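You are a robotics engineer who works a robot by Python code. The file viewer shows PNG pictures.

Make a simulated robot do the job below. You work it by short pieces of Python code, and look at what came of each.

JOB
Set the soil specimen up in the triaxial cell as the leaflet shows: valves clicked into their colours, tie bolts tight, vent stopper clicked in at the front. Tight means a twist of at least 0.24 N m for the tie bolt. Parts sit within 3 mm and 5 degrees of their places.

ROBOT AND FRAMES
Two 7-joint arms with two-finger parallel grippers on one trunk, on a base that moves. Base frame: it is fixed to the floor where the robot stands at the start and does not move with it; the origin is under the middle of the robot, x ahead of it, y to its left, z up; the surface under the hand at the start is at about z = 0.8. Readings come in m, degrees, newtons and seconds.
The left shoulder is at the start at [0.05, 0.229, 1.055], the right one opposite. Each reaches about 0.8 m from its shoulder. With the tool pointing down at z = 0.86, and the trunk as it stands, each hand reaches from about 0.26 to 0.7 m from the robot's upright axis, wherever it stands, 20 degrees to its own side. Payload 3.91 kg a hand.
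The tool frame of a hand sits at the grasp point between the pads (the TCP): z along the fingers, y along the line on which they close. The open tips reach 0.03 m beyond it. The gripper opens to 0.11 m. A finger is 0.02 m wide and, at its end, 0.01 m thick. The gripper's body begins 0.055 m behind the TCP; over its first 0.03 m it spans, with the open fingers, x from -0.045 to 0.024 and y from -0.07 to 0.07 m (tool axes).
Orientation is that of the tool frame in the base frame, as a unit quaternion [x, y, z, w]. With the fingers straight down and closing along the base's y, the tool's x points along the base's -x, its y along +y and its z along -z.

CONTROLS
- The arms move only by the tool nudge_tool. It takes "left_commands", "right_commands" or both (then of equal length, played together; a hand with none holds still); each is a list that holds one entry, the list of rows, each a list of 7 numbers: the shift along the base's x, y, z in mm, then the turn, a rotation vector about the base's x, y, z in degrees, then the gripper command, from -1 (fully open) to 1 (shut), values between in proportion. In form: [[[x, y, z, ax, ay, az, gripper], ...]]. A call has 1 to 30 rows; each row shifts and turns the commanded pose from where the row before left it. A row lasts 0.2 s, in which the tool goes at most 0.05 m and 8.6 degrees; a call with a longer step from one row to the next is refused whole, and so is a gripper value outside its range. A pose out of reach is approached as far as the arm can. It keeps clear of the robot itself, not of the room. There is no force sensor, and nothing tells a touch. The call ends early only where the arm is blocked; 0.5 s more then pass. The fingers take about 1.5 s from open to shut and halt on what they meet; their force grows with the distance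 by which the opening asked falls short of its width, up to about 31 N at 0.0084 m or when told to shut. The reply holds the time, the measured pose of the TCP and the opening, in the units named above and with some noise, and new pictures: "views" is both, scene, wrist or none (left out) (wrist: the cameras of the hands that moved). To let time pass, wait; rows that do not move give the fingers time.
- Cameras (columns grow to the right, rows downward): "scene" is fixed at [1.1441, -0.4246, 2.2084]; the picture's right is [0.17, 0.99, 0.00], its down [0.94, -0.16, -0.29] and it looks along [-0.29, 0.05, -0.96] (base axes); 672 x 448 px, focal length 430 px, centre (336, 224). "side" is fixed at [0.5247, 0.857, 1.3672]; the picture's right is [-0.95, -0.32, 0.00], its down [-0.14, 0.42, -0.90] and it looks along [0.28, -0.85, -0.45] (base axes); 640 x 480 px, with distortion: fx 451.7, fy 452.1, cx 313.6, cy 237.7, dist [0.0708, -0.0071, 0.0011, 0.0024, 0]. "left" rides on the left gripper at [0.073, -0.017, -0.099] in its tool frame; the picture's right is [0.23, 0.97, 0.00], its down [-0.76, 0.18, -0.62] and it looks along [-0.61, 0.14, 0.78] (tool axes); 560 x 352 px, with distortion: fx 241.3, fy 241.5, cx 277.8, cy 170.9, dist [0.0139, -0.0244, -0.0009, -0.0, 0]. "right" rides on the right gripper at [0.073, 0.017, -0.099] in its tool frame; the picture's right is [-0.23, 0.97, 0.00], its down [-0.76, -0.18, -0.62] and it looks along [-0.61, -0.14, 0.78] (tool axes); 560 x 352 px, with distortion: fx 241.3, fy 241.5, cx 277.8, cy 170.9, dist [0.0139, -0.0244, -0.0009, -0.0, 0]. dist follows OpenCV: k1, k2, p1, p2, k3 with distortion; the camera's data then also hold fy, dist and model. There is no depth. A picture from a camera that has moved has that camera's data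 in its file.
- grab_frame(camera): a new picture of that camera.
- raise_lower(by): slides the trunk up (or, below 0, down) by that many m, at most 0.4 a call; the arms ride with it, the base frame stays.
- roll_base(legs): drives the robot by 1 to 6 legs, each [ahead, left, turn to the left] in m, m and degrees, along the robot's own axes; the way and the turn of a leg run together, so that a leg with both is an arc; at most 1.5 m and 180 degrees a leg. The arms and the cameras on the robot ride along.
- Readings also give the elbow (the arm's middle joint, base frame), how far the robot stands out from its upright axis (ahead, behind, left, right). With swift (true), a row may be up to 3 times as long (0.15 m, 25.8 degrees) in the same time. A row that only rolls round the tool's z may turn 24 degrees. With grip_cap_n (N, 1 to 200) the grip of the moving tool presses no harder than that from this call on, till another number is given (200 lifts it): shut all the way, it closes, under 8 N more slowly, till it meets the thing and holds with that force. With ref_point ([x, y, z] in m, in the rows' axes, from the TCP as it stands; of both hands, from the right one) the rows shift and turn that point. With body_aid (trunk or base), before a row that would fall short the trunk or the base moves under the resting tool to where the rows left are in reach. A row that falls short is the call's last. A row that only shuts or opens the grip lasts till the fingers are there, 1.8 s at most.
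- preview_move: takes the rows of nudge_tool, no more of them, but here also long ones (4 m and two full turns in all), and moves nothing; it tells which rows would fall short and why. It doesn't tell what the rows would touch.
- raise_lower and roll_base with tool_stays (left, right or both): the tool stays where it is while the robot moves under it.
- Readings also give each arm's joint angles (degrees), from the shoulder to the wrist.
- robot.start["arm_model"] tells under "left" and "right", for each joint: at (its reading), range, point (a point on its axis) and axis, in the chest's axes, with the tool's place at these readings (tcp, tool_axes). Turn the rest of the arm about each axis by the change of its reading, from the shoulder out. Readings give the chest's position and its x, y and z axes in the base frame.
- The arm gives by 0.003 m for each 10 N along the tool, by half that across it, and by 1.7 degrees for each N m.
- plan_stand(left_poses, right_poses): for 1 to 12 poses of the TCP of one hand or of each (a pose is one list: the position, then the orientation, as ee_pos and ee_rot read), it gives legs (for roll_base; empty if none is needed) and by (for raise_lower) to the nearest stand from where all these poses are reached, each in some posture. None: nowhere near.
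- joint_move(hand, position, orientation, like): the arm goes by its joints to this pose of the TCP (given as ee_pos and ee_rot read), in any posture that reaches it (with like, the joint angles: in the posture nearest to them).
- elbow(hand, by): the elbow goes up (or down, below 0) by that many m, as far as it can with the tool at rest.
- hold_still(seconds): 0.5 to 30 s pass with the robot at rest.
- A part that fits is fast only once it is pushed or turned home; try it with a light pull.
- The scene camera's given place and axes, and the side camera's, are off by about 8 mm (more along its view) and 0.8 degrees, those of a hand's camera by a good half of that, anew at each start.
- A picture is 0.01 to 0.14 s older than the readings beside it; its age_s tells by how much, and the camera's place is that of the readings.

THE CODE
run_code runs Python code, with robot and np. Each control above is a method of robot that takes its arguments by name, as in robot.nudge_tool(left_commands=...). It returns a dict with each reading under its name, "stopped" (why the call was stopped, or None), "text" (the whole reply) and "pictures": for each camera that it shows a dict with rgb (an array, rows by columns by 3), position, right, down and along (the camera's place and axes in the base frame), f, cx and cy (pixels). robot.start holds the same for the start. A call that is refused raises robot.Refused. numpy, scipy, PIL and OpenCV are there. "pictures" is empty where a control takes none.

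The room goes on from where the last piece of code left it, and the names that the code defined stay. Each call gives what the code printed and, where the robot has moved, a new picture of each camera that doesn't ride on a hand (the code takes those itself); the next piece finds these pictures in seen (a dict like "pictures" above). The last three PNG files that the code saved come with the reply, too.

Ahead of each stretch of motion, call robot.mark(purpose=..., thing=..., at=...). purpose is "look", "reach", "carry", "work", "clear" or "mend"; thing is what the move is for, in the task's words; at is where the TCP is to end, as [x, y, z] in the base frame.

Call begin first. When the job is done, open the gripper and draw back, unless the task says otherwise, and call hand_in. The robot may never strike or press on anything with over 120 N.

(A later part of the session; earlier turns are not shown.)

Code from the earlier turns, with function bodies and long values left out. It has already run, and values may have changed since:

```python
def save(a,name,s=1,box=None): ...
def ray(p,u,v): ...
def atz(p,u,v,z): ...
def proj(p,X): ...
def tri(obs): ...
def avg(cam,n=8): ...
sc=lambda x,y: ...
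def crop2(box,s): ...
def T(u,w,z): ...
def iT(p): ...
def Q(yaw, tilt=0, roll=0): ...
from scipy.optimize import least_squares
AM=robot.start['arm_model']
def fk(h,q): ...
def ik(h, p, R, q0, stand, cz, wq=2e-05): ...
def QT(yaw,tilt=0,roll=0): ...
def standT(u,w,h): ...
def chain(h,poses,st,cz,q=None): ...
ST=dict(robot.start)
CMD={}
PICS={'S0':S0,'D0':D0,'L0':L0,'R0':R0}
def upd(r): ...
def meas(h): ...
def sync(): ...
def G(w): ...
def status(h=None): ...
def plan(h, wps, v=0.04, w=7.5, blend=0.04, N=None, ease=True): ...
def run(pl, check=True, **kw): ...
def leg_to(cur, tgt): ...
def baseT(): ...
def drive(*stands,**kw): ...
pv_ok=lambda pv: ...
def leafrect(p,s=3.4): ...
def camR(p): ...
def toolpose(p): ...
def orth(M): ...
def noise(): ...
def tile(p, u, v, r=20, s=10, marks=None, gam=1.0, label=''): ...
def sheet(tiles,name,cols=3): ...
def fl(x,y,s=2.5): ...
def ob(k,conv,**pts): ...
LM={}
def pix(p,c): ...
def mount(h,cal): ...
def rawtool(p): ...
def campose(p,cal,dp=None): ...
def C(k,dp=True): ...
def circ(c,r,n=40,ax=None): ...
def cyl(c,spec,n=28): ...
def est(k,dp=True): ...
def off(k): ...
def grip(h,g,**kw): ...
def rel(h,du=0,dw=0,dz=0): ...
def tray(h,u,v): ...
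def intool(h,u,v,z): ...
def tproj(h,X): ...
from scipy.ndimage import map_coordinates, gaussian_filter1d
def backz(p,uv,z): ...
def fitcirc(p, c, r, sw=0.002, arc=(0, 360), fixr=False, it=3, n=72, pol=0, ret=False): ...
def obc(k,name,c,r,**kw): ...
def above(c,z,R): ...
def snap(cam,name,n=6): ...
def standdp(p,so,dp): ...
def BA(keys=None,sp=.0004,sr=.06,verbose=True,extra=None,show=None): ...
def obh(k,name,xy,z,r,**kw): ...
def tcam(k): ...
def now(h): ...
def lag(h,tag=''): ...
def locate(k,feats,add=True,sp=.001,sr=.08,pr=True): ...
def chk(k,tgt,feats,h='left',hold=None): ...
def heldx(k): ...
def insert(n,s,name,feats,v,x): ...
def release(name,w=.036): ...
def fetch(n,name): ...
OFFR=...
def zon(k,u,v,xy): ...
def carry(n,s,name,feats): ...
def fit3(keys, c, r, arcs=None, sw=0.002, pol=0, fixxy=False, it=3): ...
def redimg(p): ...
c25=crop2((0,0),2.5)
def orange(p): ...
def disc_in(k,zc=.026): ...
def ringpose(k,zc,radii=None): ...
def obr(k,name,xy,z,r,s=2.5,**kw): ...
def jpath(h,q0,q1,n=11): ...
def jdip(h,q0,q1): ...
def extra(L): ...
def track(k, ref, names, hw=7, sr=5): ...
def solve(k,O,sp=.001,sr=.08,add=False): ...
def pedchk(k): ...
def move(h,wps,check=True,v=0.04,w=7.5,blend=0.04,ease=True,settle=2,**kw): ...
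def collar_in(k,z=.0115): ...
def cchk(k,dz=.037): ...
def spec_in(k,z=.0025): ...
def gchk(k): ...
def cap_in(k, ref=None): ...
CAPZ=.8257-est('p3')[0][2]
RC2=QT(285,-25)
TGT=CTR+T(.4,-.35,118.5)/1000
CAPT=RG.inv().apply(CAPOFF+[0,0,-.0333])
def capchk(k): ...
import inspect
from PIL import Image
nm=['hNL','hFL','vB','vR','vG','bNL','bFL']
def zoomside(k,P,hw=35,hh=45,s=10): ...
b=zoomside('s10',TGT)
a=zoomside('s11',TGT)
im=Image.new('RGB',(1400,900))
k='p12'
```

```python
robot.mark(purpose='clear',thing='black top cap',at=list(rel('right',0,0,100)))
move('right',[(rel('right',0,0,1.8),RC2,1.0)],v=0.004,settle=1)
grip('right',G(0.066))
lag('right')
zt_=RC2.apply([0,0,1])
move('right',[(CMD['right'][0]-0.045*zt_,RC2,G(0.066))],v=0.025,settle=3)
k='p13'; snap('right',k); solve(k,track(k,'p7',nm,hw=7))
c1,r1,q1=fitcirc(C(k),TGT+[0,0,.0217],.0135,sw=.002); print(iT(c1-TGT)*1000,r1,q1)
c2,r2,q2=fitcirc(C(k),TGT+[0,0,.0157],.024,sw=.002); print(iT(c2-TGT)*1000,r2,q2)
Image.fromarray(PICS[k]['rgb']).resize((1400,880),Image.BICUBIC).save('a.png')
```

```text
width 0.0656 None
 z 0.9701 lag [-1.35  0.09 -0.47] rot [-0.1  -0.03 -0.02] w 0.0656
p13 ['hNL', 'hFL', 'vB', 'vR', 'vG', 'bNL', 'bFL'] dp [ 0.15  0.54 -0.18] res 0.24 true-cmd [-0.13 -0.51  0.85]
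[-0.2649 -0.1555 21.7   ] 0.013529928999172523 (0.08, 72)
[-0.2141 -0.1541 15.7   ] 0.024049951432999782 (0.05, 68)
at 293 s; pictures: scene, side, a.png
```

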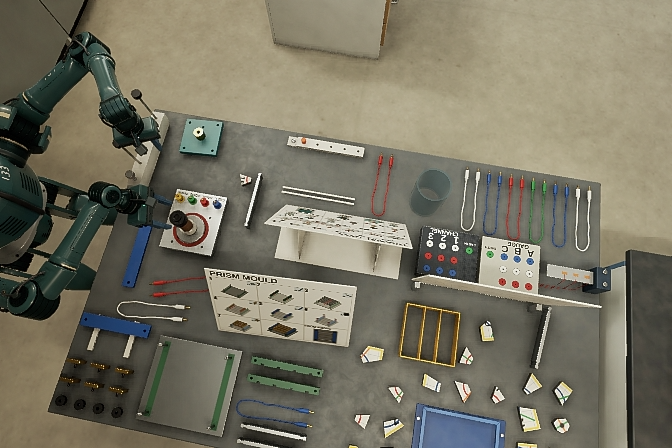

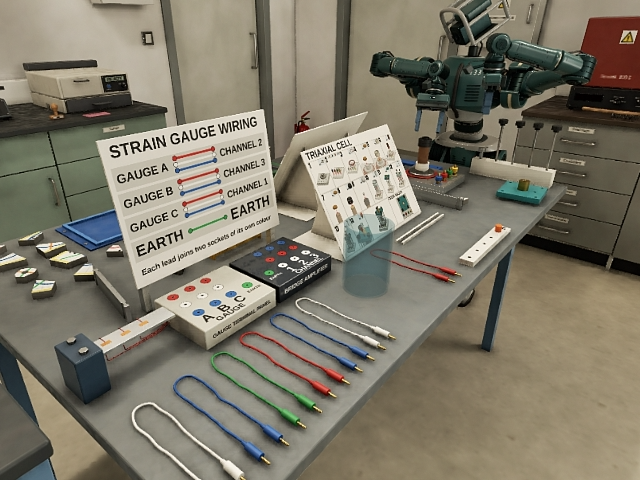

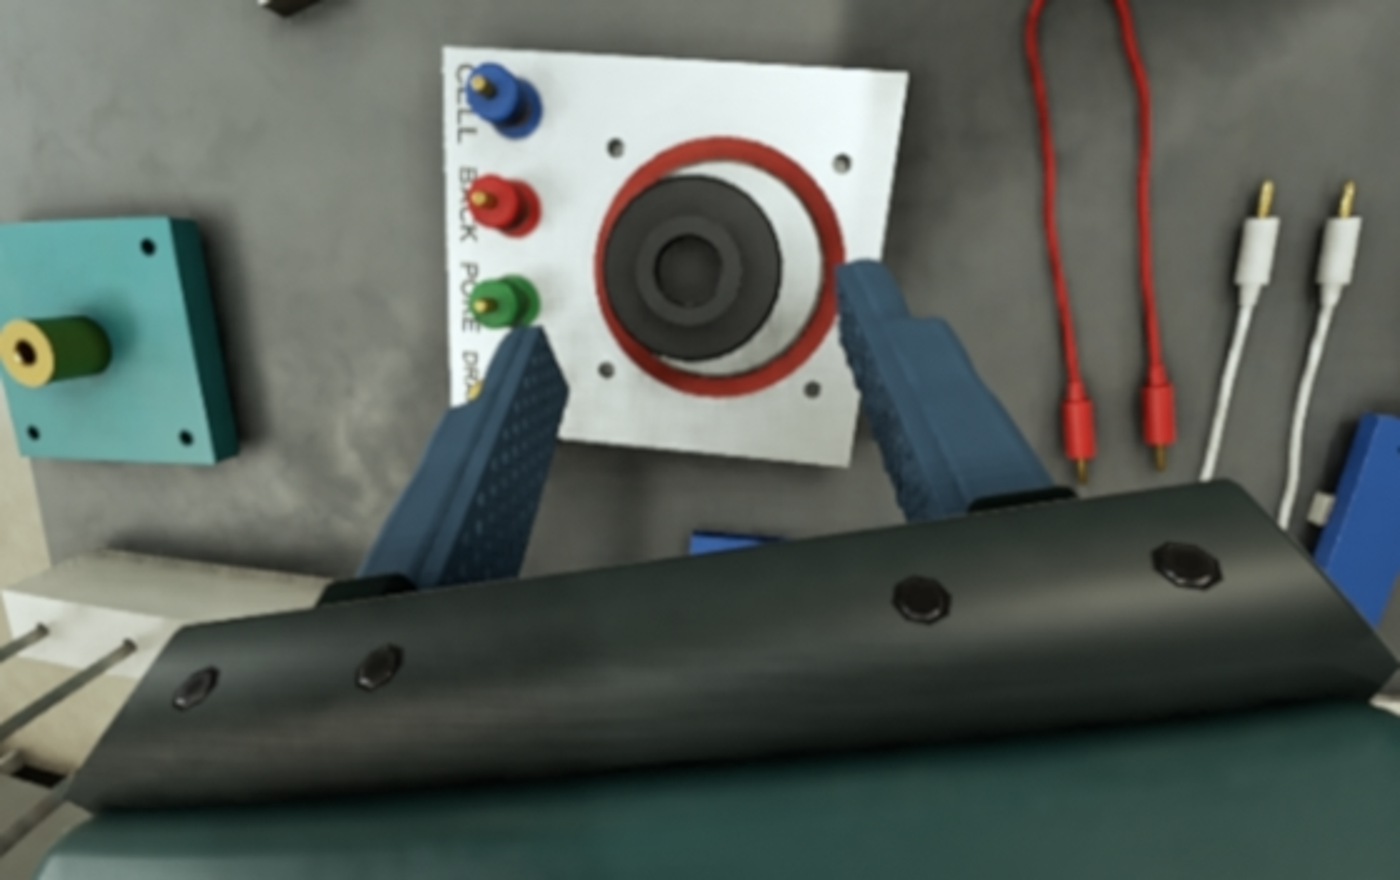

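```python
LM['seat']=c1.copy()
def best(P,n=8):
    L=[]
    for k,p in PICS.items():
        if p['cam'] not in('left','right'): continue
        q=C(k); d=np.array(P)-q['position']
        if d@np.array(q['along'])<0.05: continue
        uv=proj(q,np.array([P]))[0]
        if 15<uv[0]<545 and 10<uv[1]<215 and abs(d@np.array(q['right'])/(d@np.array(q['along'])))<1.3: L.append((round(float(np.linalg.norm(d)),3),k,p['cam'],uv.round(0)))
    return sorted(L,key=lambda x:x[0])[:n]
Lb=best(LM['ball'],12); print(Lb)
Lc=best(T(.664,.197,.9),8); print(Lc)
def crops(L,P,hw=40,s=4,cols=4):
    im=Image.new('RGB',(cols*2*hw*s,((len(L)+cols-1)//cols)*2*hw*s))
    for i,l in enumerate(L):
        k=l[1] if not isinstance(l,str) else l
        x,y=proj(C(k),np.array([P]))[0].astype(int); im.paste(Image.fromarray(PICS[k]['rgb']).crop((x-hw,y-hw,x+hw,y+hw)).resize((2*hw*s,2*hw*s),Image.BICUBIC),((i%cols)*2*hw*s,(i//cols)*2*hw*s))
    return im
crops(Lb,LM['ball']).save('a.png')
if Lc: crops(Lc,T(.664,.197,.9),hw=60,s=3).save('b.png')
print([k for k in ST])
print({k:ST[k] for k in ST if 'stand' in k})
```

```text
[(0.212, 'g2', 'left', array([420., 128.])), (0.212, 'g3', 'left', array([420., 128.])), (0.251, 'g1', 'left', array([397.,  99.])), (0.453, 'k5', 'right', array([215., 180.])), (0.471, 'c1', 'left', array([347., 191.])), (0.477, 'e1', 'left', array([301., 192.])), (0.525, 'R1', 'right', array([332.,  15.])), (0.532, 'R0', 'right', array([277.,  65.]))]
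[(0.31, 'd12', 'left', array([75., 11.])), (0.488, 'L0', 'left', array([253., 200.])), (0.728, 'R0', 'right', array([482., 176.]))]
['stopped', 'text', 'time_s', 'left_ee_pos', 'left_ee_rot', 'left_gripper_width', 'left_joint angles', 'left_elbow', 'right_ee_pos', 'right_ee_rot', 'right_gripper_width', 'right_joint angles', 'right_elbow', 'trunk travel left (down, up)', 'robot x, y, heading', 'stands out', 'chest position', 'chest axes', 'pictures', 'arm_model', "left joints allow a turn about the tool's z of", "right joints allow a turn about the tool's z of", 'cut short']
{'stands out': [0.553, 0.295, 0.511, 0.304]}
at 293 s; pictures: a.png, b.png
```

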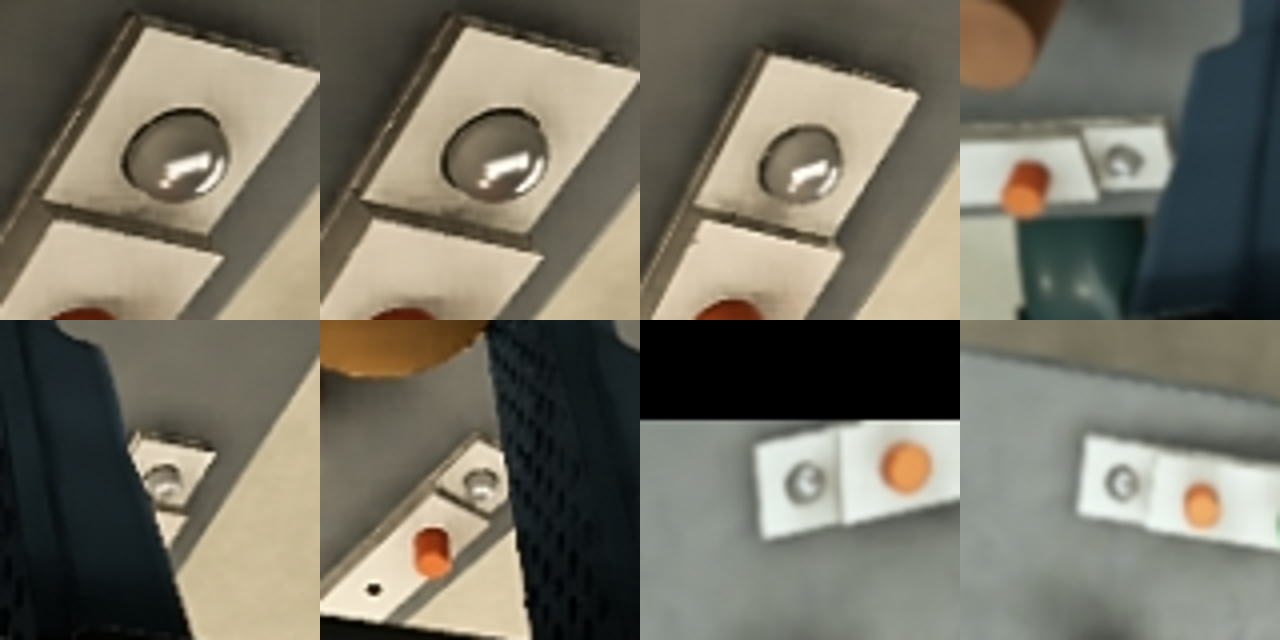

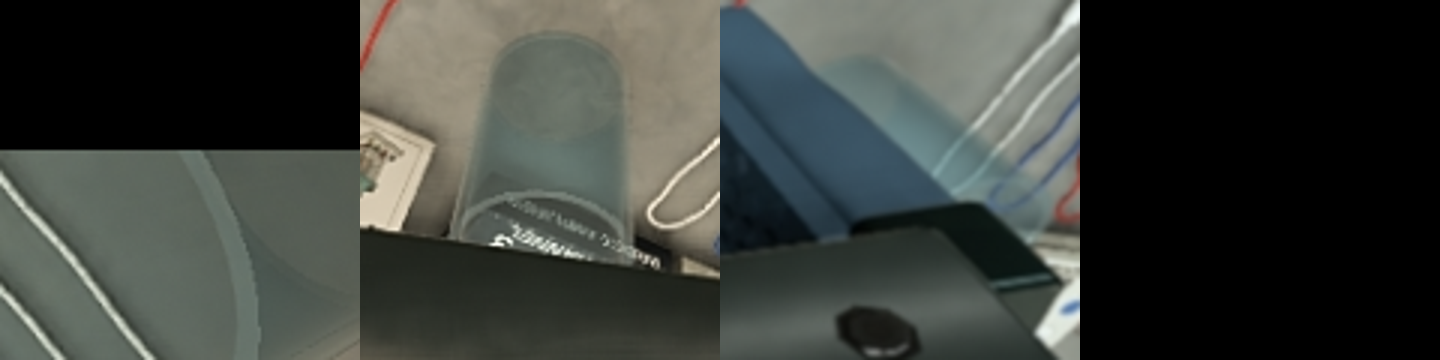

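```python
from PIL import ImageDraw
def big(k,P,hw=30,s=14):
    x,y=proj(C(k),np.array([P]))[0].astype(int); im=Image.fromarray(PICS[k]['rgb']).crop((x-hw,y-hw,x+hw,y+hw)).resize((2*hw*s,2*hw*s),Image.BICUBIC)
    return im,(x-hw,y-hw,s)
im=Image.new('RGB',(1600,800))
a,o1=big('g2',LM['ball'],40,10); b,o2=big('g1',LM['ball'],40,10); im.paste(a,(0,0)); im.paste(b,(800,0)); im.save('a.png'); print(o1,o2)
for k in('g2','g1'): print(iT(C(k)['position']))
im=Image.new('RGB',(1500,800)); a,o3=big('L0',T(.664,.197,.9),50,8); im.paste(a,(0,0)); im.paste(Image.fromarray(PICS['d12']['rgb']).crop((0,0,175,200)).resize((700,800),Image.BICUBIC),(800,0)); im.save('b.png'); print(o3)
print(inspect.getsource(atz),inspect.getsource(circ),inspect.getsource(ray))
```

```text
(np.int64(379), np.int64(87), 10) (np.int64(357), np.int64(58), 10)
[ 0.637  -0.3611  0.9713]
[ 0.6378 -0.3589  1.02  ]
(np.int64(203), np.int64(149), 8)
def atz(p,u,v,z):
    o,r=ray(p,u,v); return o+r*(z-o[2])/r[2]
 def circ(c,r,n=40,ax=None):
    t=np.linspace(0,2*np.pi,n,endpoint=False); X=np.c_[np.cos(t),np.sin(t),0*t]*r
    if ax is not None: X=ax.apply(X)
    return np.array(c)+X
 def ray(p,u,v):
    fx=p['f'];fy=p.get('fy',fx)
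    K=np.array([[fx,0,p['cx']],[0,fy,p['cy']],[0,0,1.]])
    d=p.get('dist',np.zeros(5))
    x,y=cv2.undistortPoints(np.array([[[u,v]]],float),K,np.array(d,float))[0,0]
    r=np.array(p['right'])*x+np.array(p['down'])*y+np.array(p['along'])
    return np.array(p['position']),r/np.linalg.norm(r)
at 293 s; pictures: a.png, b.png
```

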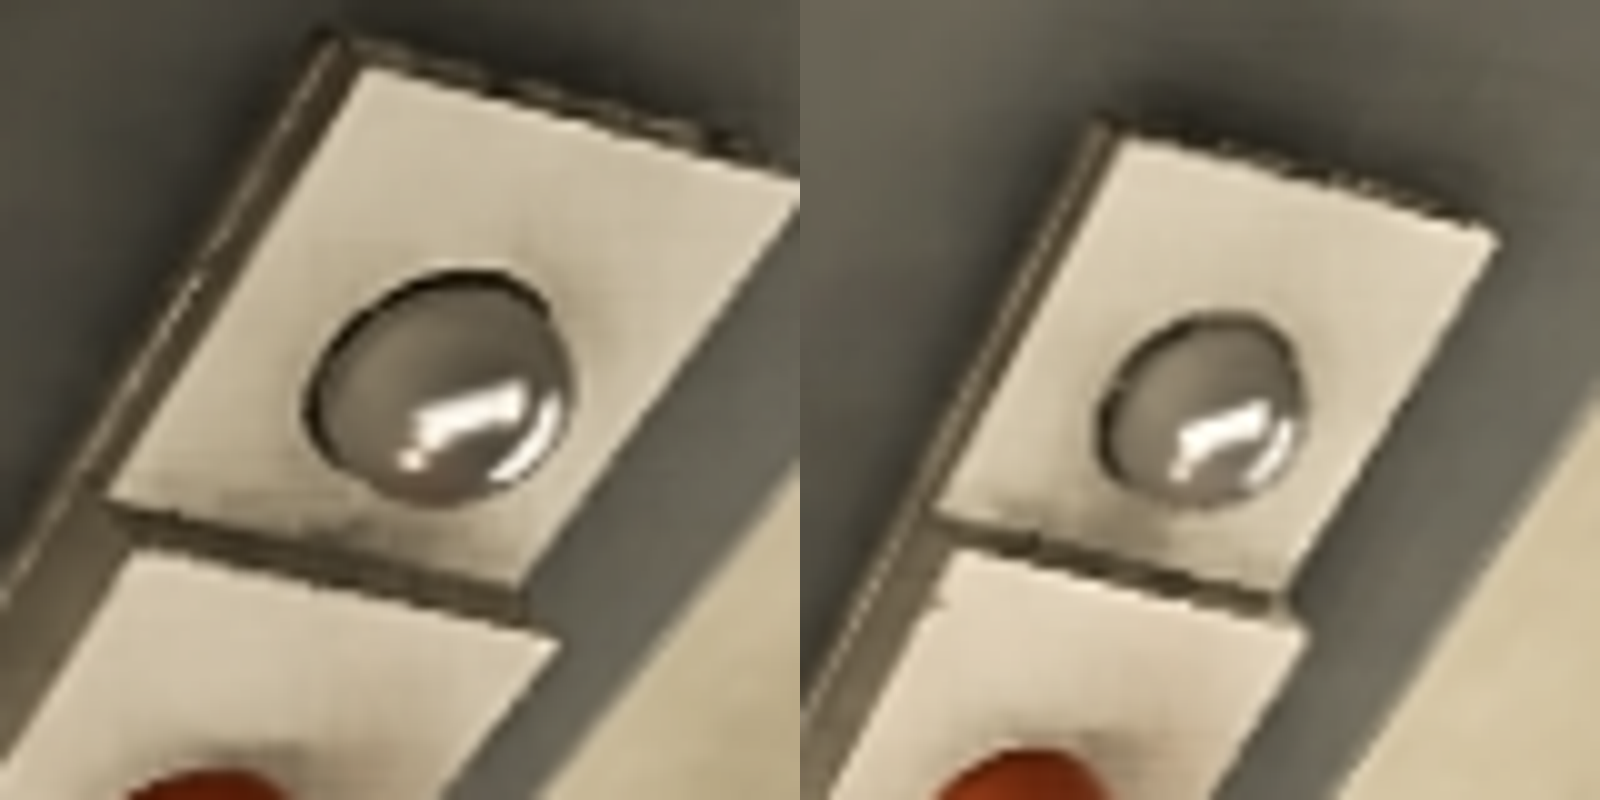

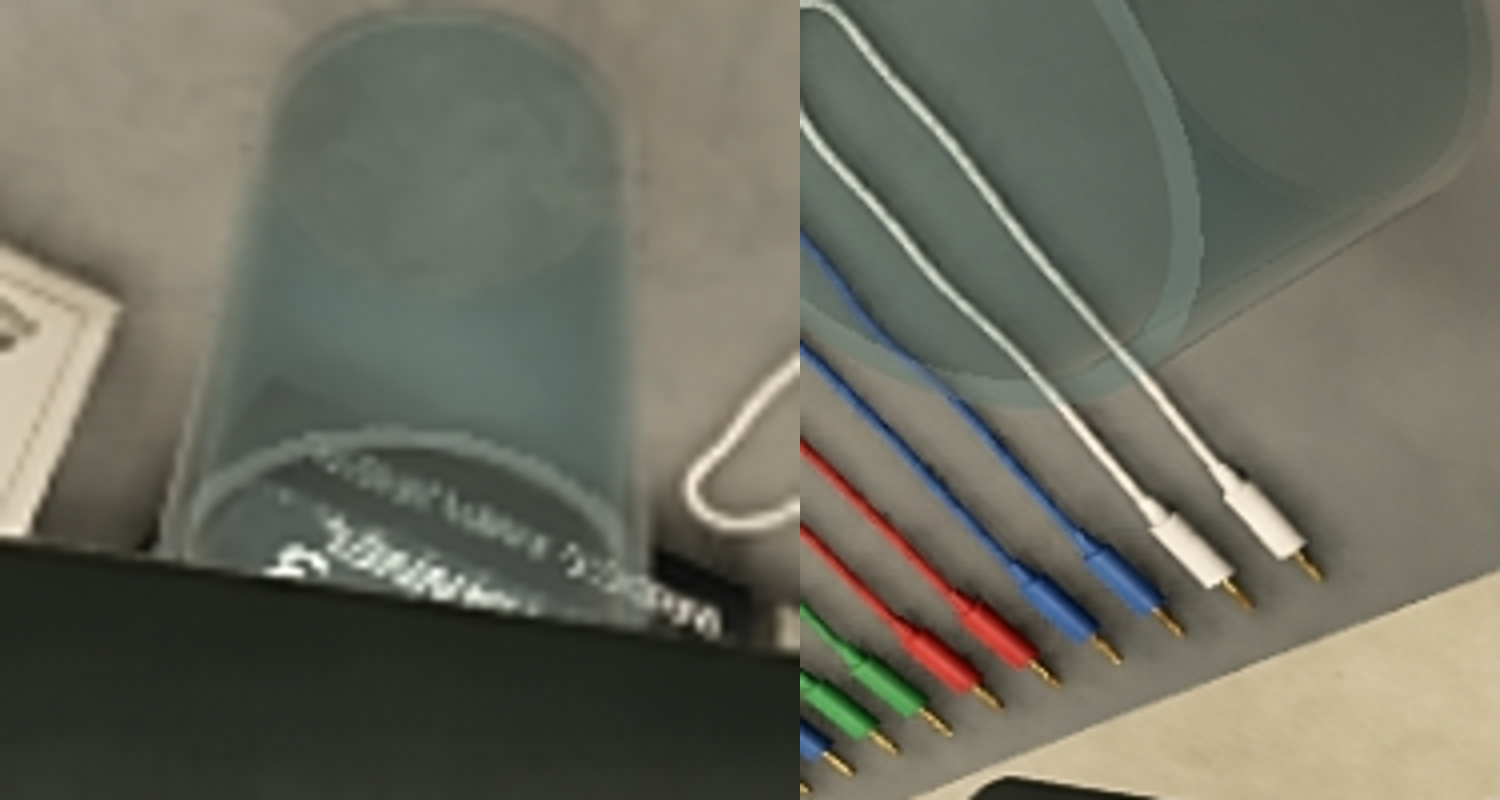

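```python
def px(o,x,y): return (o[0]+x/o[2]-.5,o[1]+y/o[2]-.5)
def vheight(k,bot,top,z0):
    p=C(k); B=atz(p,*bot,z0); o,r=ray(p,*top); s=((B-o)[:2]@r[:2])/(r[:2]@r[:2]); return B,(o+s*r)
B,Tp=vheight('g2',px(o1,331,28),px(o1,364,67),0.8); print(iT(B),iT(Tp))
B,Tp=vheight('g2',px(o1,104,499),px(o1,134,547),Tp[2]); print(iT(B),iT(Tp))
zp=B[2]
def fitpts(k,pts,z,r=None):
    E=np.array([atz(C(k),*q,z) for q in pts]); c0=E.mean(0)
    s=least_squares(lambda x:np.linalg.norm(E[:,:2]-x[:2],axis=1)-(x[2] if r is None else r),[c0[0],c0[1],.02],x_scale=1e-3); return np.r_[s.x[:2],z],s.x[2],abs(s.fun).max()
c,r,e=fitpts('g2',[px(o1,*q) for q in [(340,475),(312,445),(302,405),(312,362),(350,312),(400,280),(460,266),(515,276),(548,305)]],zp); print('hole',iT(c),r,e)
# ball silhouette
rs=np.array([ray(C('g2'),*px(o1,*q))[1] for q in [(555,330),(574,380),(570,425),(540,470),(490,500),(440,507),(390,498),(350,478)]]); o=np.array(C('g2')['position'])
s=least_squares(lambda x:np.linalg.norm(np.cross(rs,np.r_[c[:2],x[0]]-o),axis=1)-x[1],[.81,.008],x_scale=1e-3); print('ball z,r',s.x,s.fun)
for z in (.955,.96,.965):
    print(z,[ (iT(a).round(4),round(b,4),round(e,4)) for a,b,e in [fitpts('d12',[((x-800)/4-.5,y/4-.5) for x,y in P_],z) for P_ in ([(1132,0),(1170,70),(1195,160),(1202,240),(1190,315),(1150,372),(1090,402),(1020,408),(940,396),(870,368),(803,322)],[(1097,0),(1140,85),(1165,170),(1171,250),(1150,315),(1100,362),(1020,378),(930,362),(850,326),(803,296)])]])
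print([ (iT(a).round(4),round(b,4),round(e,4)) for a,b,e in [fitpts('L0',[px(o3,*q) for q in P_],z) for P_,z in (([(268,140),(290,70),(350,22),(430,6),(520,22),(590,70),(625,140)],.8),([(283,160),(300,85),(355,38),(430,22),(515,36),(580,80),(610,160),(580,240),(510,285),(440,296),(360,280),(300,230)],.8),([(185,510),(240,462),(310,434),(390,423),(480,432),(560,468),(620,525)],.96),([(198,525),(245,482),(310,452),(390,441),(480,452),(555,486),(608,540)],.96))]])
```

```text
[ 0.5287 -0.3221  0.8   ] [ 0.5289 -0.3216  0.8063]
[ 0.5293 -0.2862  0.8063] [ 0.5294 -0.286   0.8132]
hole [ 0.5108 -0.3013  0.8063] 0.009064318934937518 0.00019480658144242942
ball z,r [0.8099 0.0081] [-0.0001 -0.0002  0.      0.0001  0.0001 -0.0001 -0.0001  0.0002]
0.955 [(array([0.6638, 0.2061, 0.955 ]), np.float64(0.0574), np.float64(0.001)), (array([0.6636, 0.2054, 0.955 ]), np.float64(0.0508), np.float64(0.0004))]
0.96 [(array([0.6626, 0.2015, 0.96  ]), np.float64(0.056), np.float64(0.001)), (array([0.6624, 0.2008, 0.96  ]), np.float64(0.0495), np.float64(0.0004))]
0.965 [(array([0.6614, 0.1969, 0.965 ]), np.float64(0.0545), np.float64(0.001)), (array([0.6612, 0.1962, 0.965 ]), np.float64(0.0482), np.float64(0.0004))]
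[(array([0.6593, 0.1995, 0.8   ]), np.float64(0.0516), np.float64(0.0005)), (array([0.6633, 0.2012, 0.8   ]), np.float64(0.0497), np.float64(0.0031)), (array([0.6577, 0.1989, 0.96  ]), np.float64(0.0523), np.float64(0.0006)), (array([0.6594, 0.1999, 0.96  ]), np.float64(0.049), np.float64(0.0004))]
at 293 s; pictures: none, as the robot has not moved
```

```python
LM['ballc']=np.r_[c[:2],0.8099]; PADZ=0.8063
bT=baseT(); print(bT)
def rob(a,l,z,st=None):
    st=baseT() if st is None else st; h=np.radians(st[2]); return T(st[0]+a*np.cos(h)-l*np.sin(h),st[1]+a*np.sin(h)+l*np.cos(h),z)
S1=(0.25,-0.30,10)
st=standT(*S1); q=ST['right_joint angles']
chain('right',[('carry',rob(.34,-.09,1.075,S1),QT(270)),('above',T(.511,-.301,.90),QT(270)),('ball',T(.511,-.301,.837),QT(270)),('mid',T(.62,-.42,1.0),QT(262)),('seat',T(.9075,-.5715,1.0),QT(250))],st,1.105,q)
chain('left',[('now',rob(.446,.237,1.09,S1),QT(125)),('cyl',T(.617,.174,.97),QT(120)),('up',T(.617,.174,1.2),QT(120))],st,1.105,ST['left_joint angles'])
pv=move('right',[(CMD['right'][0]+[0,0,.035],RC2,G(.05)),(rob(.34,-.09,1.075),QT(350),G(.032))],check='only')
```

```text
[np.float64(0.9762346714293254), np.float64(-1.1059672537192398), np.float64(90.0)]
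carry    err   0.0 [106.  32. -75. 116. -67. 104.   8.] elbow [ 0.62 -0.62  1.18]
above    err   0.0 [ 87.  24. -91. 134. -93.  90.  30.] elbow [ 0.64 -0.57  1.09]
ball     err   0.0 [  81.   24. -100.  132. -105.   86.   29.] elbow [ 0.64 -0.57  1.06]
mid      err   0.0 [ 97.  53. -80. 127. -77. 100.   4.] elbow [ 0.58 -0.71  1.13]
seat     err   0.0 [ 98.  38. -89.  46. -90.  99. -52.] elbow [ 0.62 -0.64  1.14]
now      err   0.0 [114.  49. -90.  97. -72. 105. -14.] elbow [0.42 0.19 1.19]
cyl      err   0.0 [104.  71. -98.  97. -85.  95. -44.] elbow [0.32 0.24 1.13]
up       err   0.0 [ 144.   52. -121.   72.  -64.  113.  -54.] elbow [0.34 0.19 1.26]
every row is in reach
at 293 s; pictures: scene, side
```

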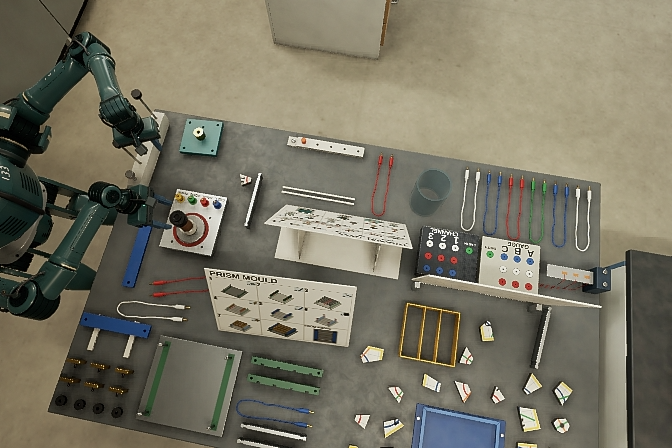

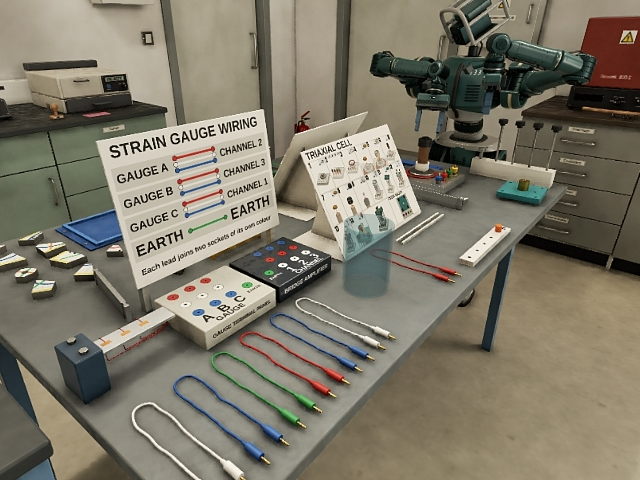

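```python
print(AM['right']['range'],ST['trunk travel left (down, up)'])
robot.mark(purpose='reach',thing='steel ball',at=list(T(.511,-.301,.837)))
move('right',[(CMD['right'][0]+[0,0,.035],RC2,G(.05)),(rob(.35,-.09,1.075),QT(350),G(.032))],settle=0)
r=drive((0.45,-1.24,75),(0.14,-1.0,15)); status()
if not r['stopped']:
    r=drive((0.245,-0.30,10)); status()
STAND=12
snap('right','b1'); snap('left','b1l')
im=Image.new('RGB',(1120,1408)); im.paste(Image.fromarray(PICS['b1']['rgb']).resize((1120,704),Image.BICUBIC),(0,0)); im.paste(Image.fromarray(PICS['b1l']['rgb']).resize((1120,704),Image.BICUBIC),(0,704)); im.save('a.png')
```

```text
[[-66.0, 170.0], [-23.0, 147.0], [-147.0, 147.0], [2.0, 144.0], [-164.0, 164.0], [-115.0, 115.0], [-172.0, 172.0]] [-0.324, 0.179]
left T [ 0.5139 -0.6601  1.0897] meas-cmd mm [0. 0. 0.] rot [0. 0. 0.] w 0.034 q [114.  49. -90.  98. -72. 106. -14.] elb [ 0.27 -0.51  1.19]
right T [ 0.5034 -1.0004  1.0748] meas-cmd mm [0. 0. 0.] rot [0. 0. 0.] w 0.0328 q [109.  33. -80. 114. -67. 102.   5.] elb [ 0.53 -1.29  1.2 ]
t 304.8 base [ 0.1426 -1.0029] 14.4 chest z 1.1032 stopped None
left T [0.6405 0.0084 1.0886] meas-cmd mm [0. 0. 0.] rot [0. 0. 0.] w 0.034 q [114.  49. -90.  98. -72. 106. -14.] elb [0.41 0.18 1.19]
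right T [ 0.6045 -0.3284  1.075 ] meas-cmd mm [0. 0. 0.] rot [0. 0. 0.] w 0.0328 q [109.  33. -80. 114. -67. 102.   5.] elb [ 0.61 -0.62  1.2 ]
t 310.8 base [ 0.2436 -0.3031] 10.0 chest z 1.1035 stopped None
at 311 s; pictures: scene, side, a.png
```

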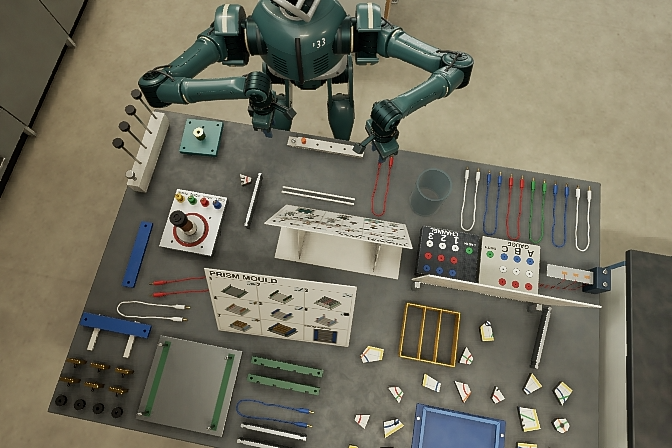

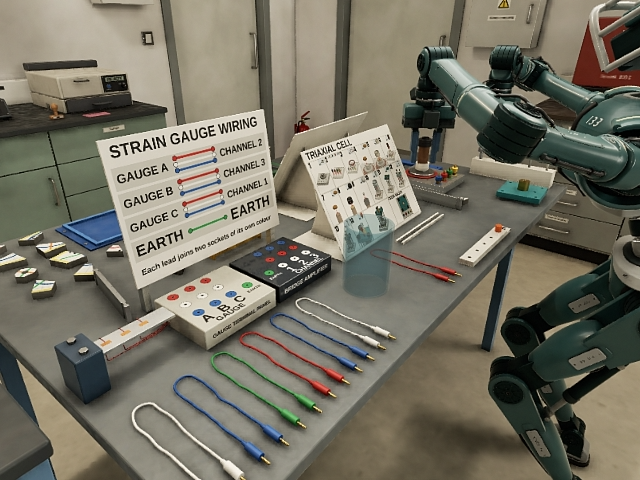

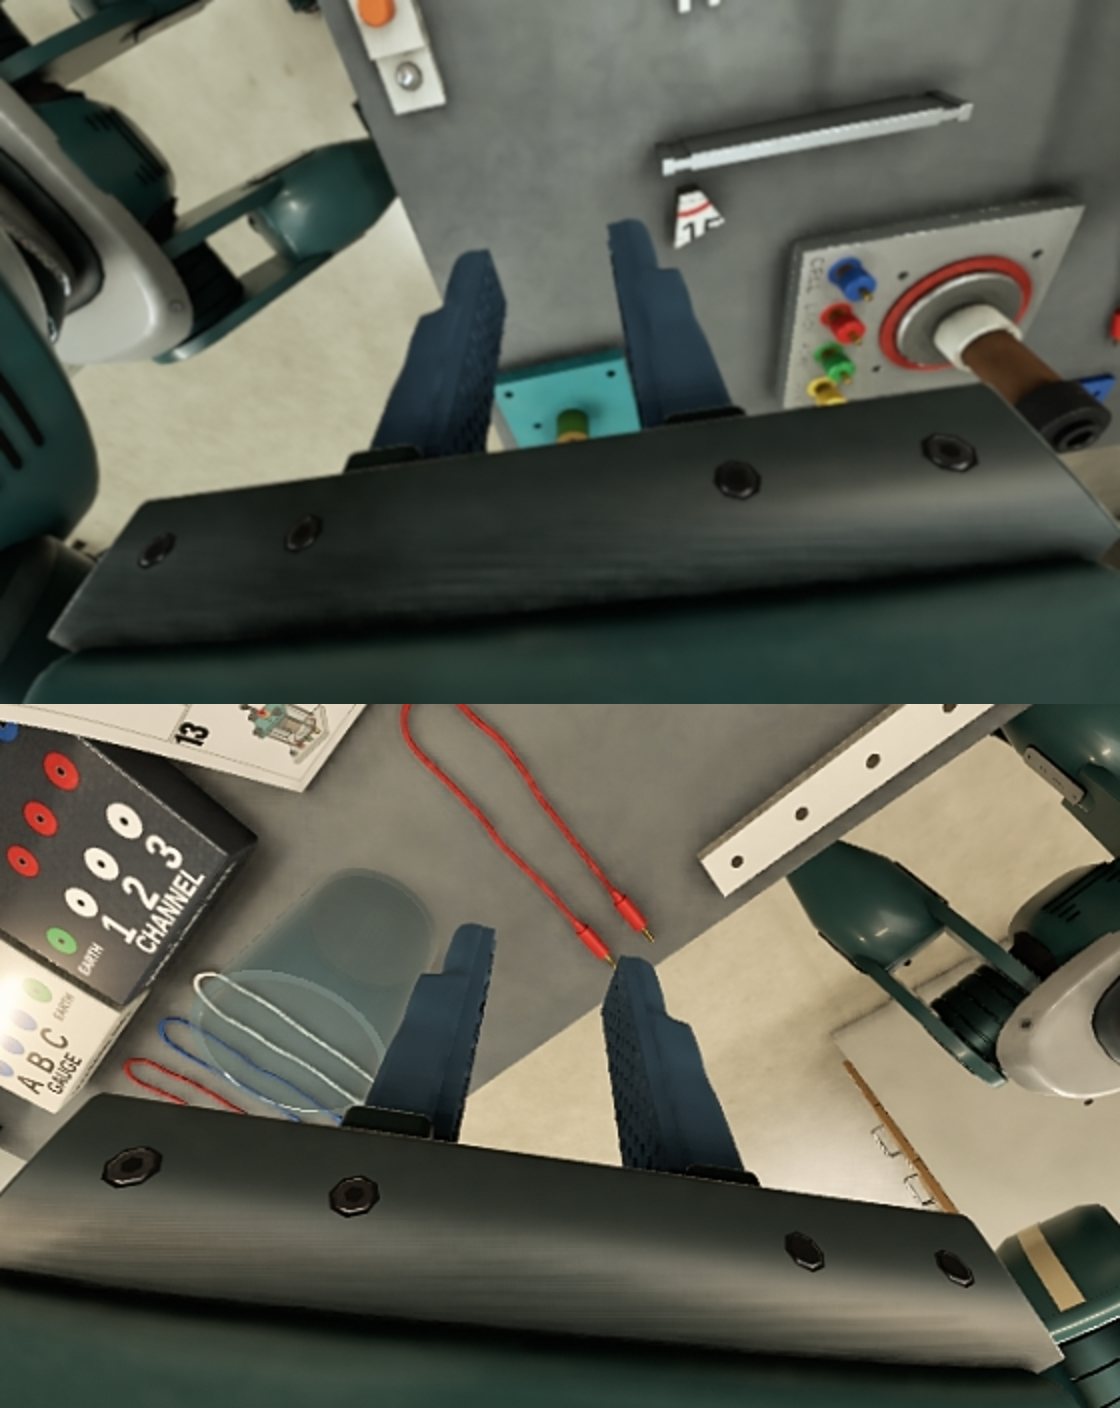

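```python
RB=QT(270)
move('right',[(T(.52,-.303,.93),RB,G(.03)),(T(.511,-.301,.868),RB,G(.03),.025)],settle=3)
status(); snap('right','b2')
Image.fromarray(PICS['b2']['rgb']).resize((1400,880),Image.BICUBIC).save('a.png')
a,o1=big('b2',LM['ballc'],50,9); a.save('b.png'); print(o1, proj(C('b2'),np.array([LM['ballc']])))
```

```text
left T [0.6408 0.0082 1.0896] meas-cmd mm [ 0.3 -0.2  1. ] rot [0. 0. 0.] w 0.034 q [115.  48. -90.  97. -71. 106. -14.] elb [0.41 0.18 1.19]
right T [ 0.5115 -0.3033  0.8662] meas-cmd mm [ 0.5 -2.3 -1.8] rot [-0.07 -0.09 -0.01] w 0.0306 q [  91.   23. -100.  132.  -96.   82.   30.] elb [ 0.64 -0.57  1.1 ]
t 313.1 base [ 0.2436 -0.3035] 10.0 chest z 1.0981 stopped None
(np.int64(224), np.int64(60), 9) [[274.5453 110.6709]]
at 313 s; pictures: scene, side, a.png, b.png
```

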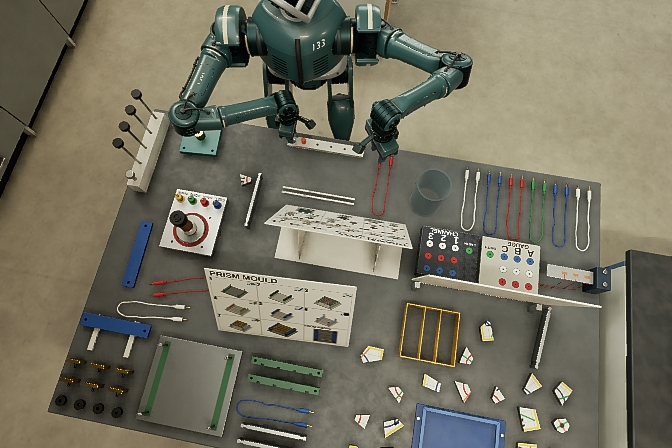

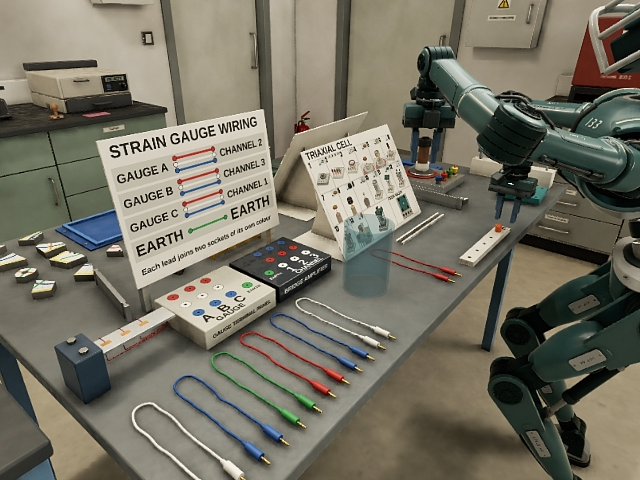

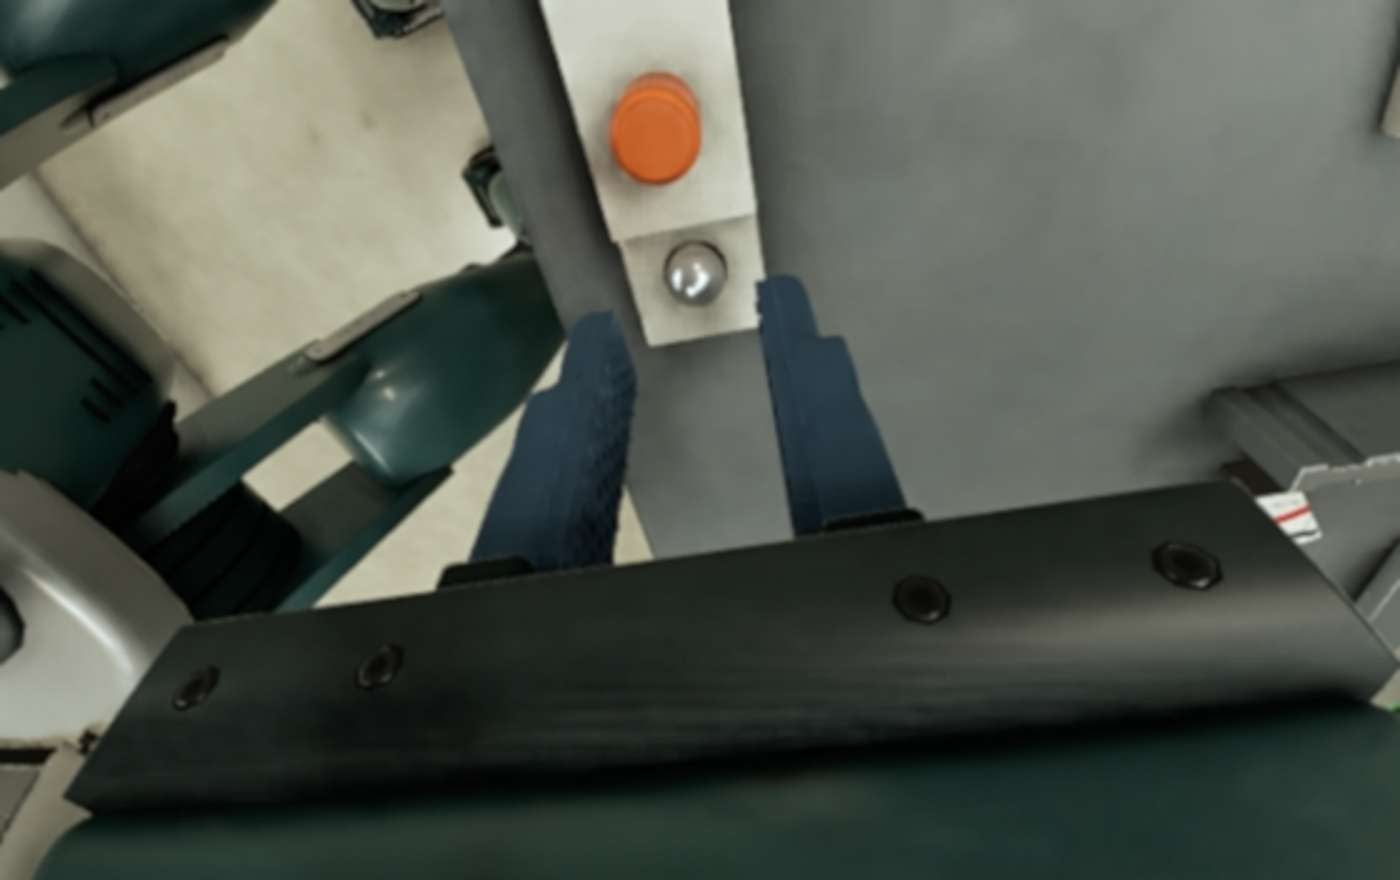

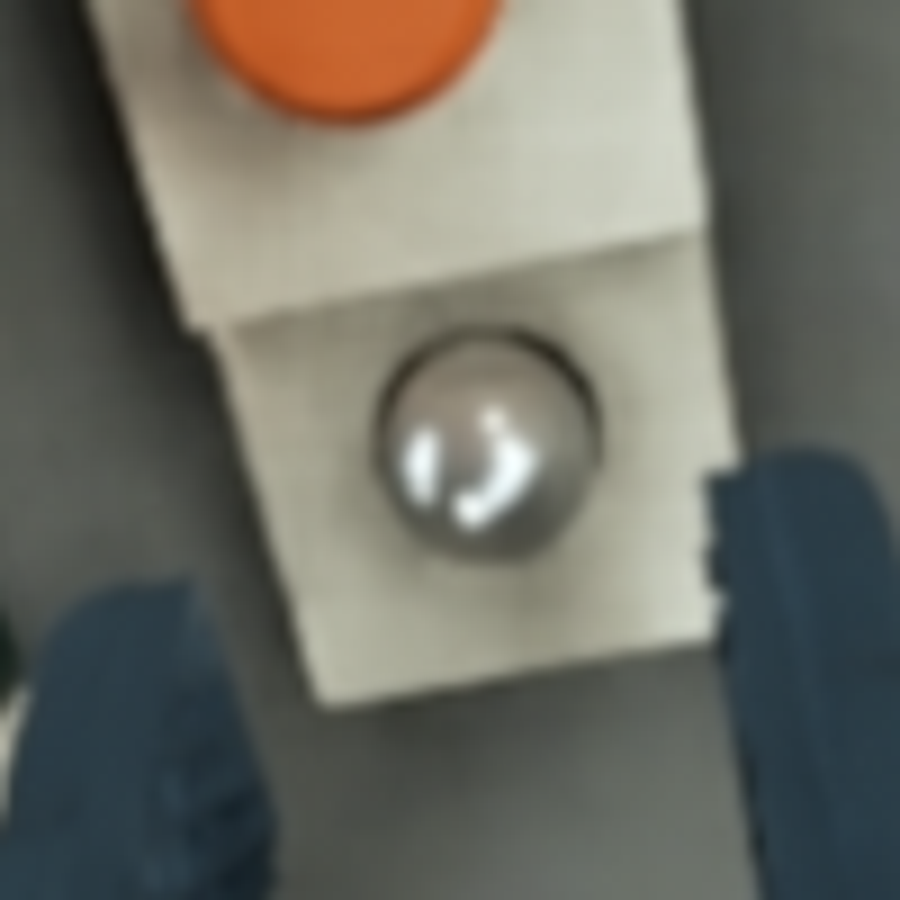

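```python
def ballfit(k,c,r=.008,fixr=False,arc=(0,360),sw=.0015):
    # fit the ball's outline in a plane square to the line of sight
    p=C(k); o=np.array(p['position']); c=np.array(c,float); img=p['rgb'].astype(float)
    for _ in range(3):
        d=(c-o)/np.linalg.norm(c-o); a=np.array(p['right']); a=a-d*(a@d); a/=np.linalg.norm(a); b=np.cross(d,a)
        t=np.radians(np.linspace(*arc,60,endpoint=False)); D=np.cos(t)[:,None]*a+np.sin(t)[:,None]*b; s=np.linspace(-sw,sw,41)
        uv=proj(p,(c+D[:,None]*(r+s)[None,:,None]).reshape(-1,3)).reshape(60,41,2)
        pr=np.stack([map_coordinates(img[...,i],[uv[...,1],uv[...,0]],order=3) for i in range(3)],-1); g=np.linalg.norm(gaussian_filter1d(pr,1.5,axis=1,order=1),axis=-1); j=g[:,2:-2].argmax(1)+2
        E=np.c_[np.cos(t),np.sin(t)]*(r+s[j])[:,None]
        so=least_squares(lambda x:np.linalg.norm(E-x[:2],axis=1)-(r if fixr else x[2]),[0,0,r],loss='cauchy',f_scale=.00015,x_scale=1e-3); c=c+a*so.x[0]+b*so.x[1]; r=r if fixr else so.x[2]
    return c,r,round(np.median(abs(so.fun))*1000,2)
p=C('b2')
c0=atz(p,*px(o1,490,450),.81); print(iT(c0))
h,r,q=fitcirc(p,atz(p,*px(o1,488,435),PADZ),.009,arc=(0,180),sw=.001,pol=1,fixr=True); print('hole',iT(h),r,q)
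cb,r,q=ballfit('b2',c0,arc=(20,160),fixr=True); o=np.array(p['position']); print('ball',iT(o+(cb-o)*(.81-o[2])/(cb[2]-o[2])),r,q)
for xy in [(325,707),(712,637),(205,335)]: print(iT(atz(p,*px(o1,*xy),PADZ)))
cs,r,q=fitcirc(p,atz(p,*c25(656,135),.837) if False else atz(p,656/2.5-.5,135/2.5-.5,.837),.0095,sw=.002,arc=(180,360)); print('stop',iT(cs),r,q)
t,R=est('b2'); print('tcp',iT(t),'cmd',iT(CMD['right'][0])); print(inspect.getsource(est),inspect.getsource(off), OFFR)
```

```text
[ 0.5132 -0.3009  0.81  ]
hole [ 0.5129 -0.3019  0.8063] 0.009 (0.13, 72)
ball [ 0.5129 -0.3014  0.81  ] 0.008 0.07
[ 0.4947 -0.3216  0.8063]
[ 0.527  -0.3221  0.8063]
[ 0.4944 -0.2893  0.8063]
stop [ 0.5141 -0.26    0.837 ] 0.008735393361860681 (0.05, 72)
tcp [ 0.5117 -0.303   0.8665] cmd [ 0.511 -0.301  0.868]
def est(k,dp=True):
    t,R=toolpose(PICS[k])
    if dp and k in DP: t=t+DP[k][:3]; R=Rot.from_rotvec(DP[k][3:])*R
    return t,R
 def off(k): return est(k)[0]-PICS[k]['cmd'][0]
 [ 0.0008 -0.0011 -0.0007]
at 313 s; pictures: none, as the robot has not moved
```

```python
BALL=T(.5129,-.3016,.81)
move('right',[(T(.5122,-.3003,.845),RB,G(.026)),(T(.5122,-.3003,.8385),RB,G(.026),.004)],v=.015,settle=3); lag('right')
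def ballin(k,z=.81,arc=(20,160)):
    p=C(k); o=np.array(p['position']); cb,r,q=ballfit(k,BALL,arc=arc,fixr=True,sw=.003); b=o+(cb-o)*(z-o[2])/(cb[2]-o[2]); t,R=est(k); print(k,'ball-tcp',(iT(b-t)*1000).round(2),q); return b
snap('right','b3'); ballin('b3')
a,o1=big('b3',BALL,50,9); a.save('b.png')
```

```text
z 0.8394 lag [ 0.15 -0.52  0.94] rot [ 0.05  0.03 -0.05] w 0.0263
b3 ball-tcp [  1.58   1.25 -29.44] 0.71
at 315 s; pictures: scene, side, b.png
```

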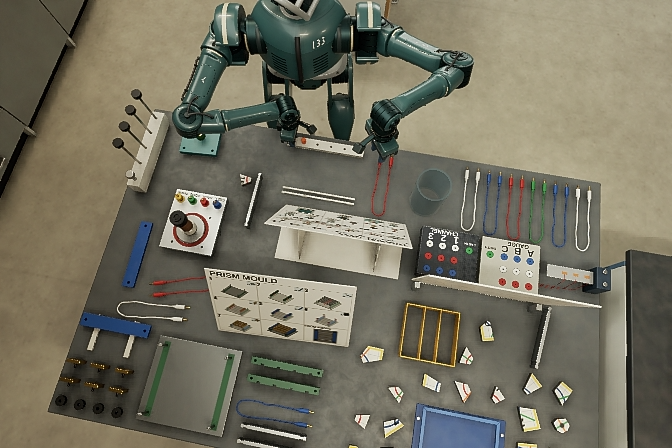

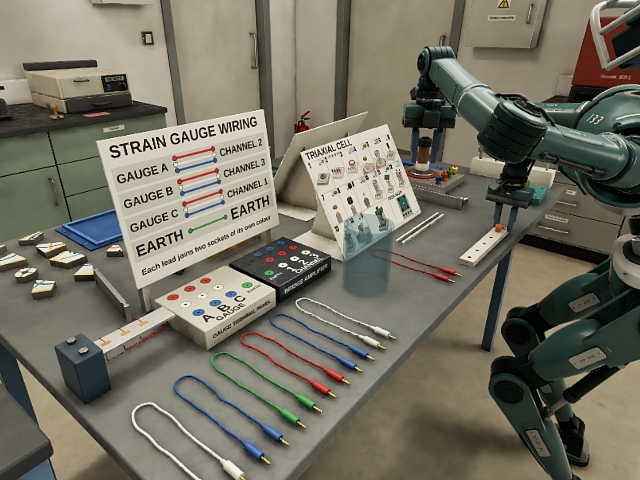

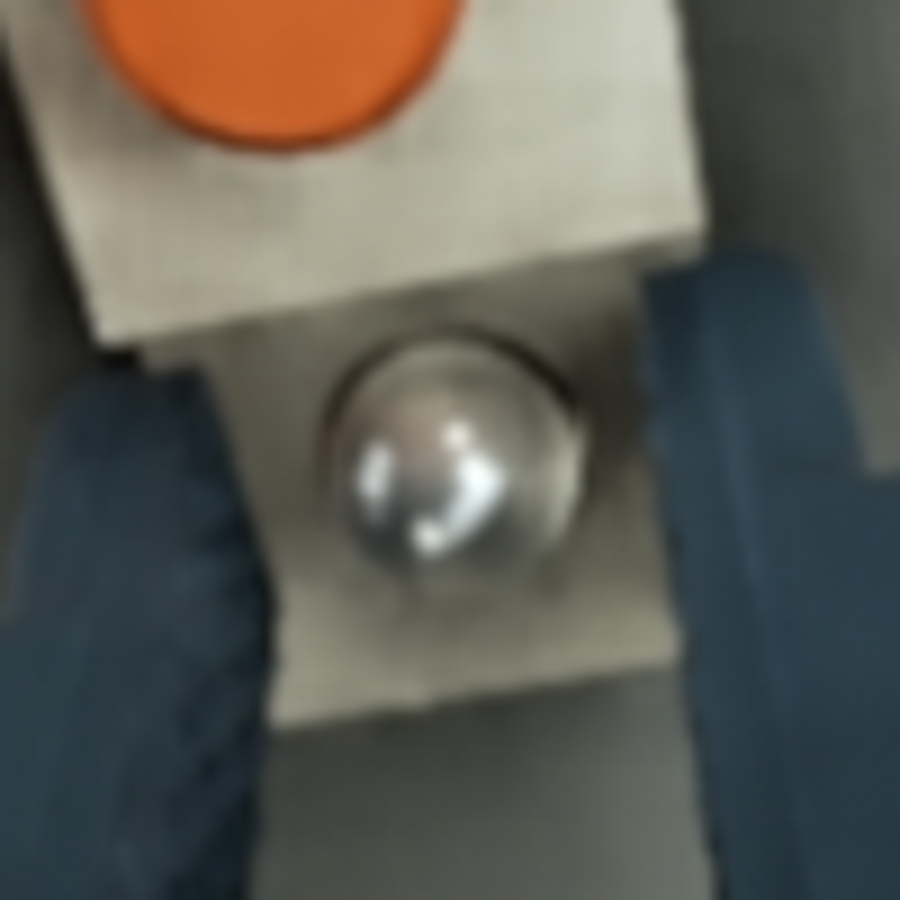

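```python
def holein(k):
    p=C(k); h,r,q=fitcirc(p,np.r_[BALL[:2],PADZ],.009,arc=(20,160),sw=.0015,pol=1,fixr=True); t,R=est(k); print(k,'hole-tcp',(iT(h-t)*1000).round(2),q,'hole',iT(h)); return h
holein('b2'); holein('b3')
move('right',[(rel('right',.4,0,-1.8),RB,G(.026))],v=.003,settle=3); lag('right'); snap('right','b4'); holein('b4')
```

```text
b2 hole-tcp [  1.35   1.18 -60.24] (0.1, 69) hole [ 0.513  -0.3019  0.8063]
b3 hole-tcp [ -0.32  -1.65 -33.14] (0.07, 72) hole [ 0.512  -0.3025  0.8063]
 z 0.8394 lag [-0.23 -0.61  2.68] rot [ 0.18  0.03 -0.04] w 0.0263
b4 hole-tcp [ -0.29  -1.56 -33.08] (0.06, 70) hole [ 0.5121 -0.3025  0.8063]
at 316 s; pictures: scene, side
```

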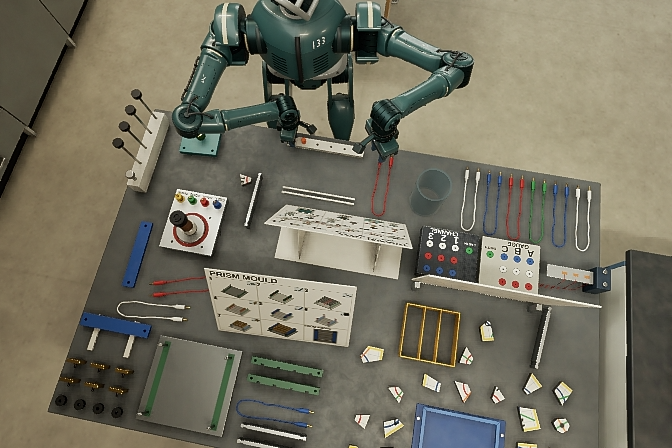

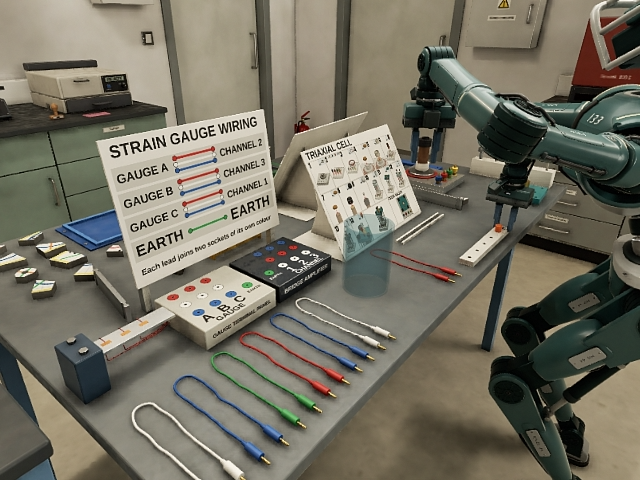

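```python
move('right',[(T(.5124,-.3005,.8403),RB,G(.026))],v=.004,settle=2); lag('right')
grip('right',1.0,grip_cap_n=9); lag('right')
snap('right','b5')
robot.mark(purpose='carry',thing='steel ball',at=list(LM['seat']+[0,0,.031]))
move('right',[(rel('right',0,0,12),RB,1.0)],v=.005,settle=3); lag('right')
snap('right','b6')
im=Image.new('RGB',(1600,800))
for i,k in enumerate(('b5','b6')): im.paste(Image.fromarray(PICS[k]['rgb']).crop((235,90,315,170)).resize((800,800),Image.BICUBIC),(800*i,0))
im.save('b.png')
```

```text
z 0.8395 lag [ 0.25 -1.07 -0.76] rot [0.06 0.07 0.01] w 0.0264
width 0.015 None
 z 0.8397 lag [ 0.38 -1.02 -0.57] rot [0.07 0.05 0.01] w 0.015
 z 0.8518 lag [-0.23 -1.1  -0.53] rot [ 0.02 -0.01 -0.04] w 0.015
at 319 s; pictures: scene, side, b.png
```

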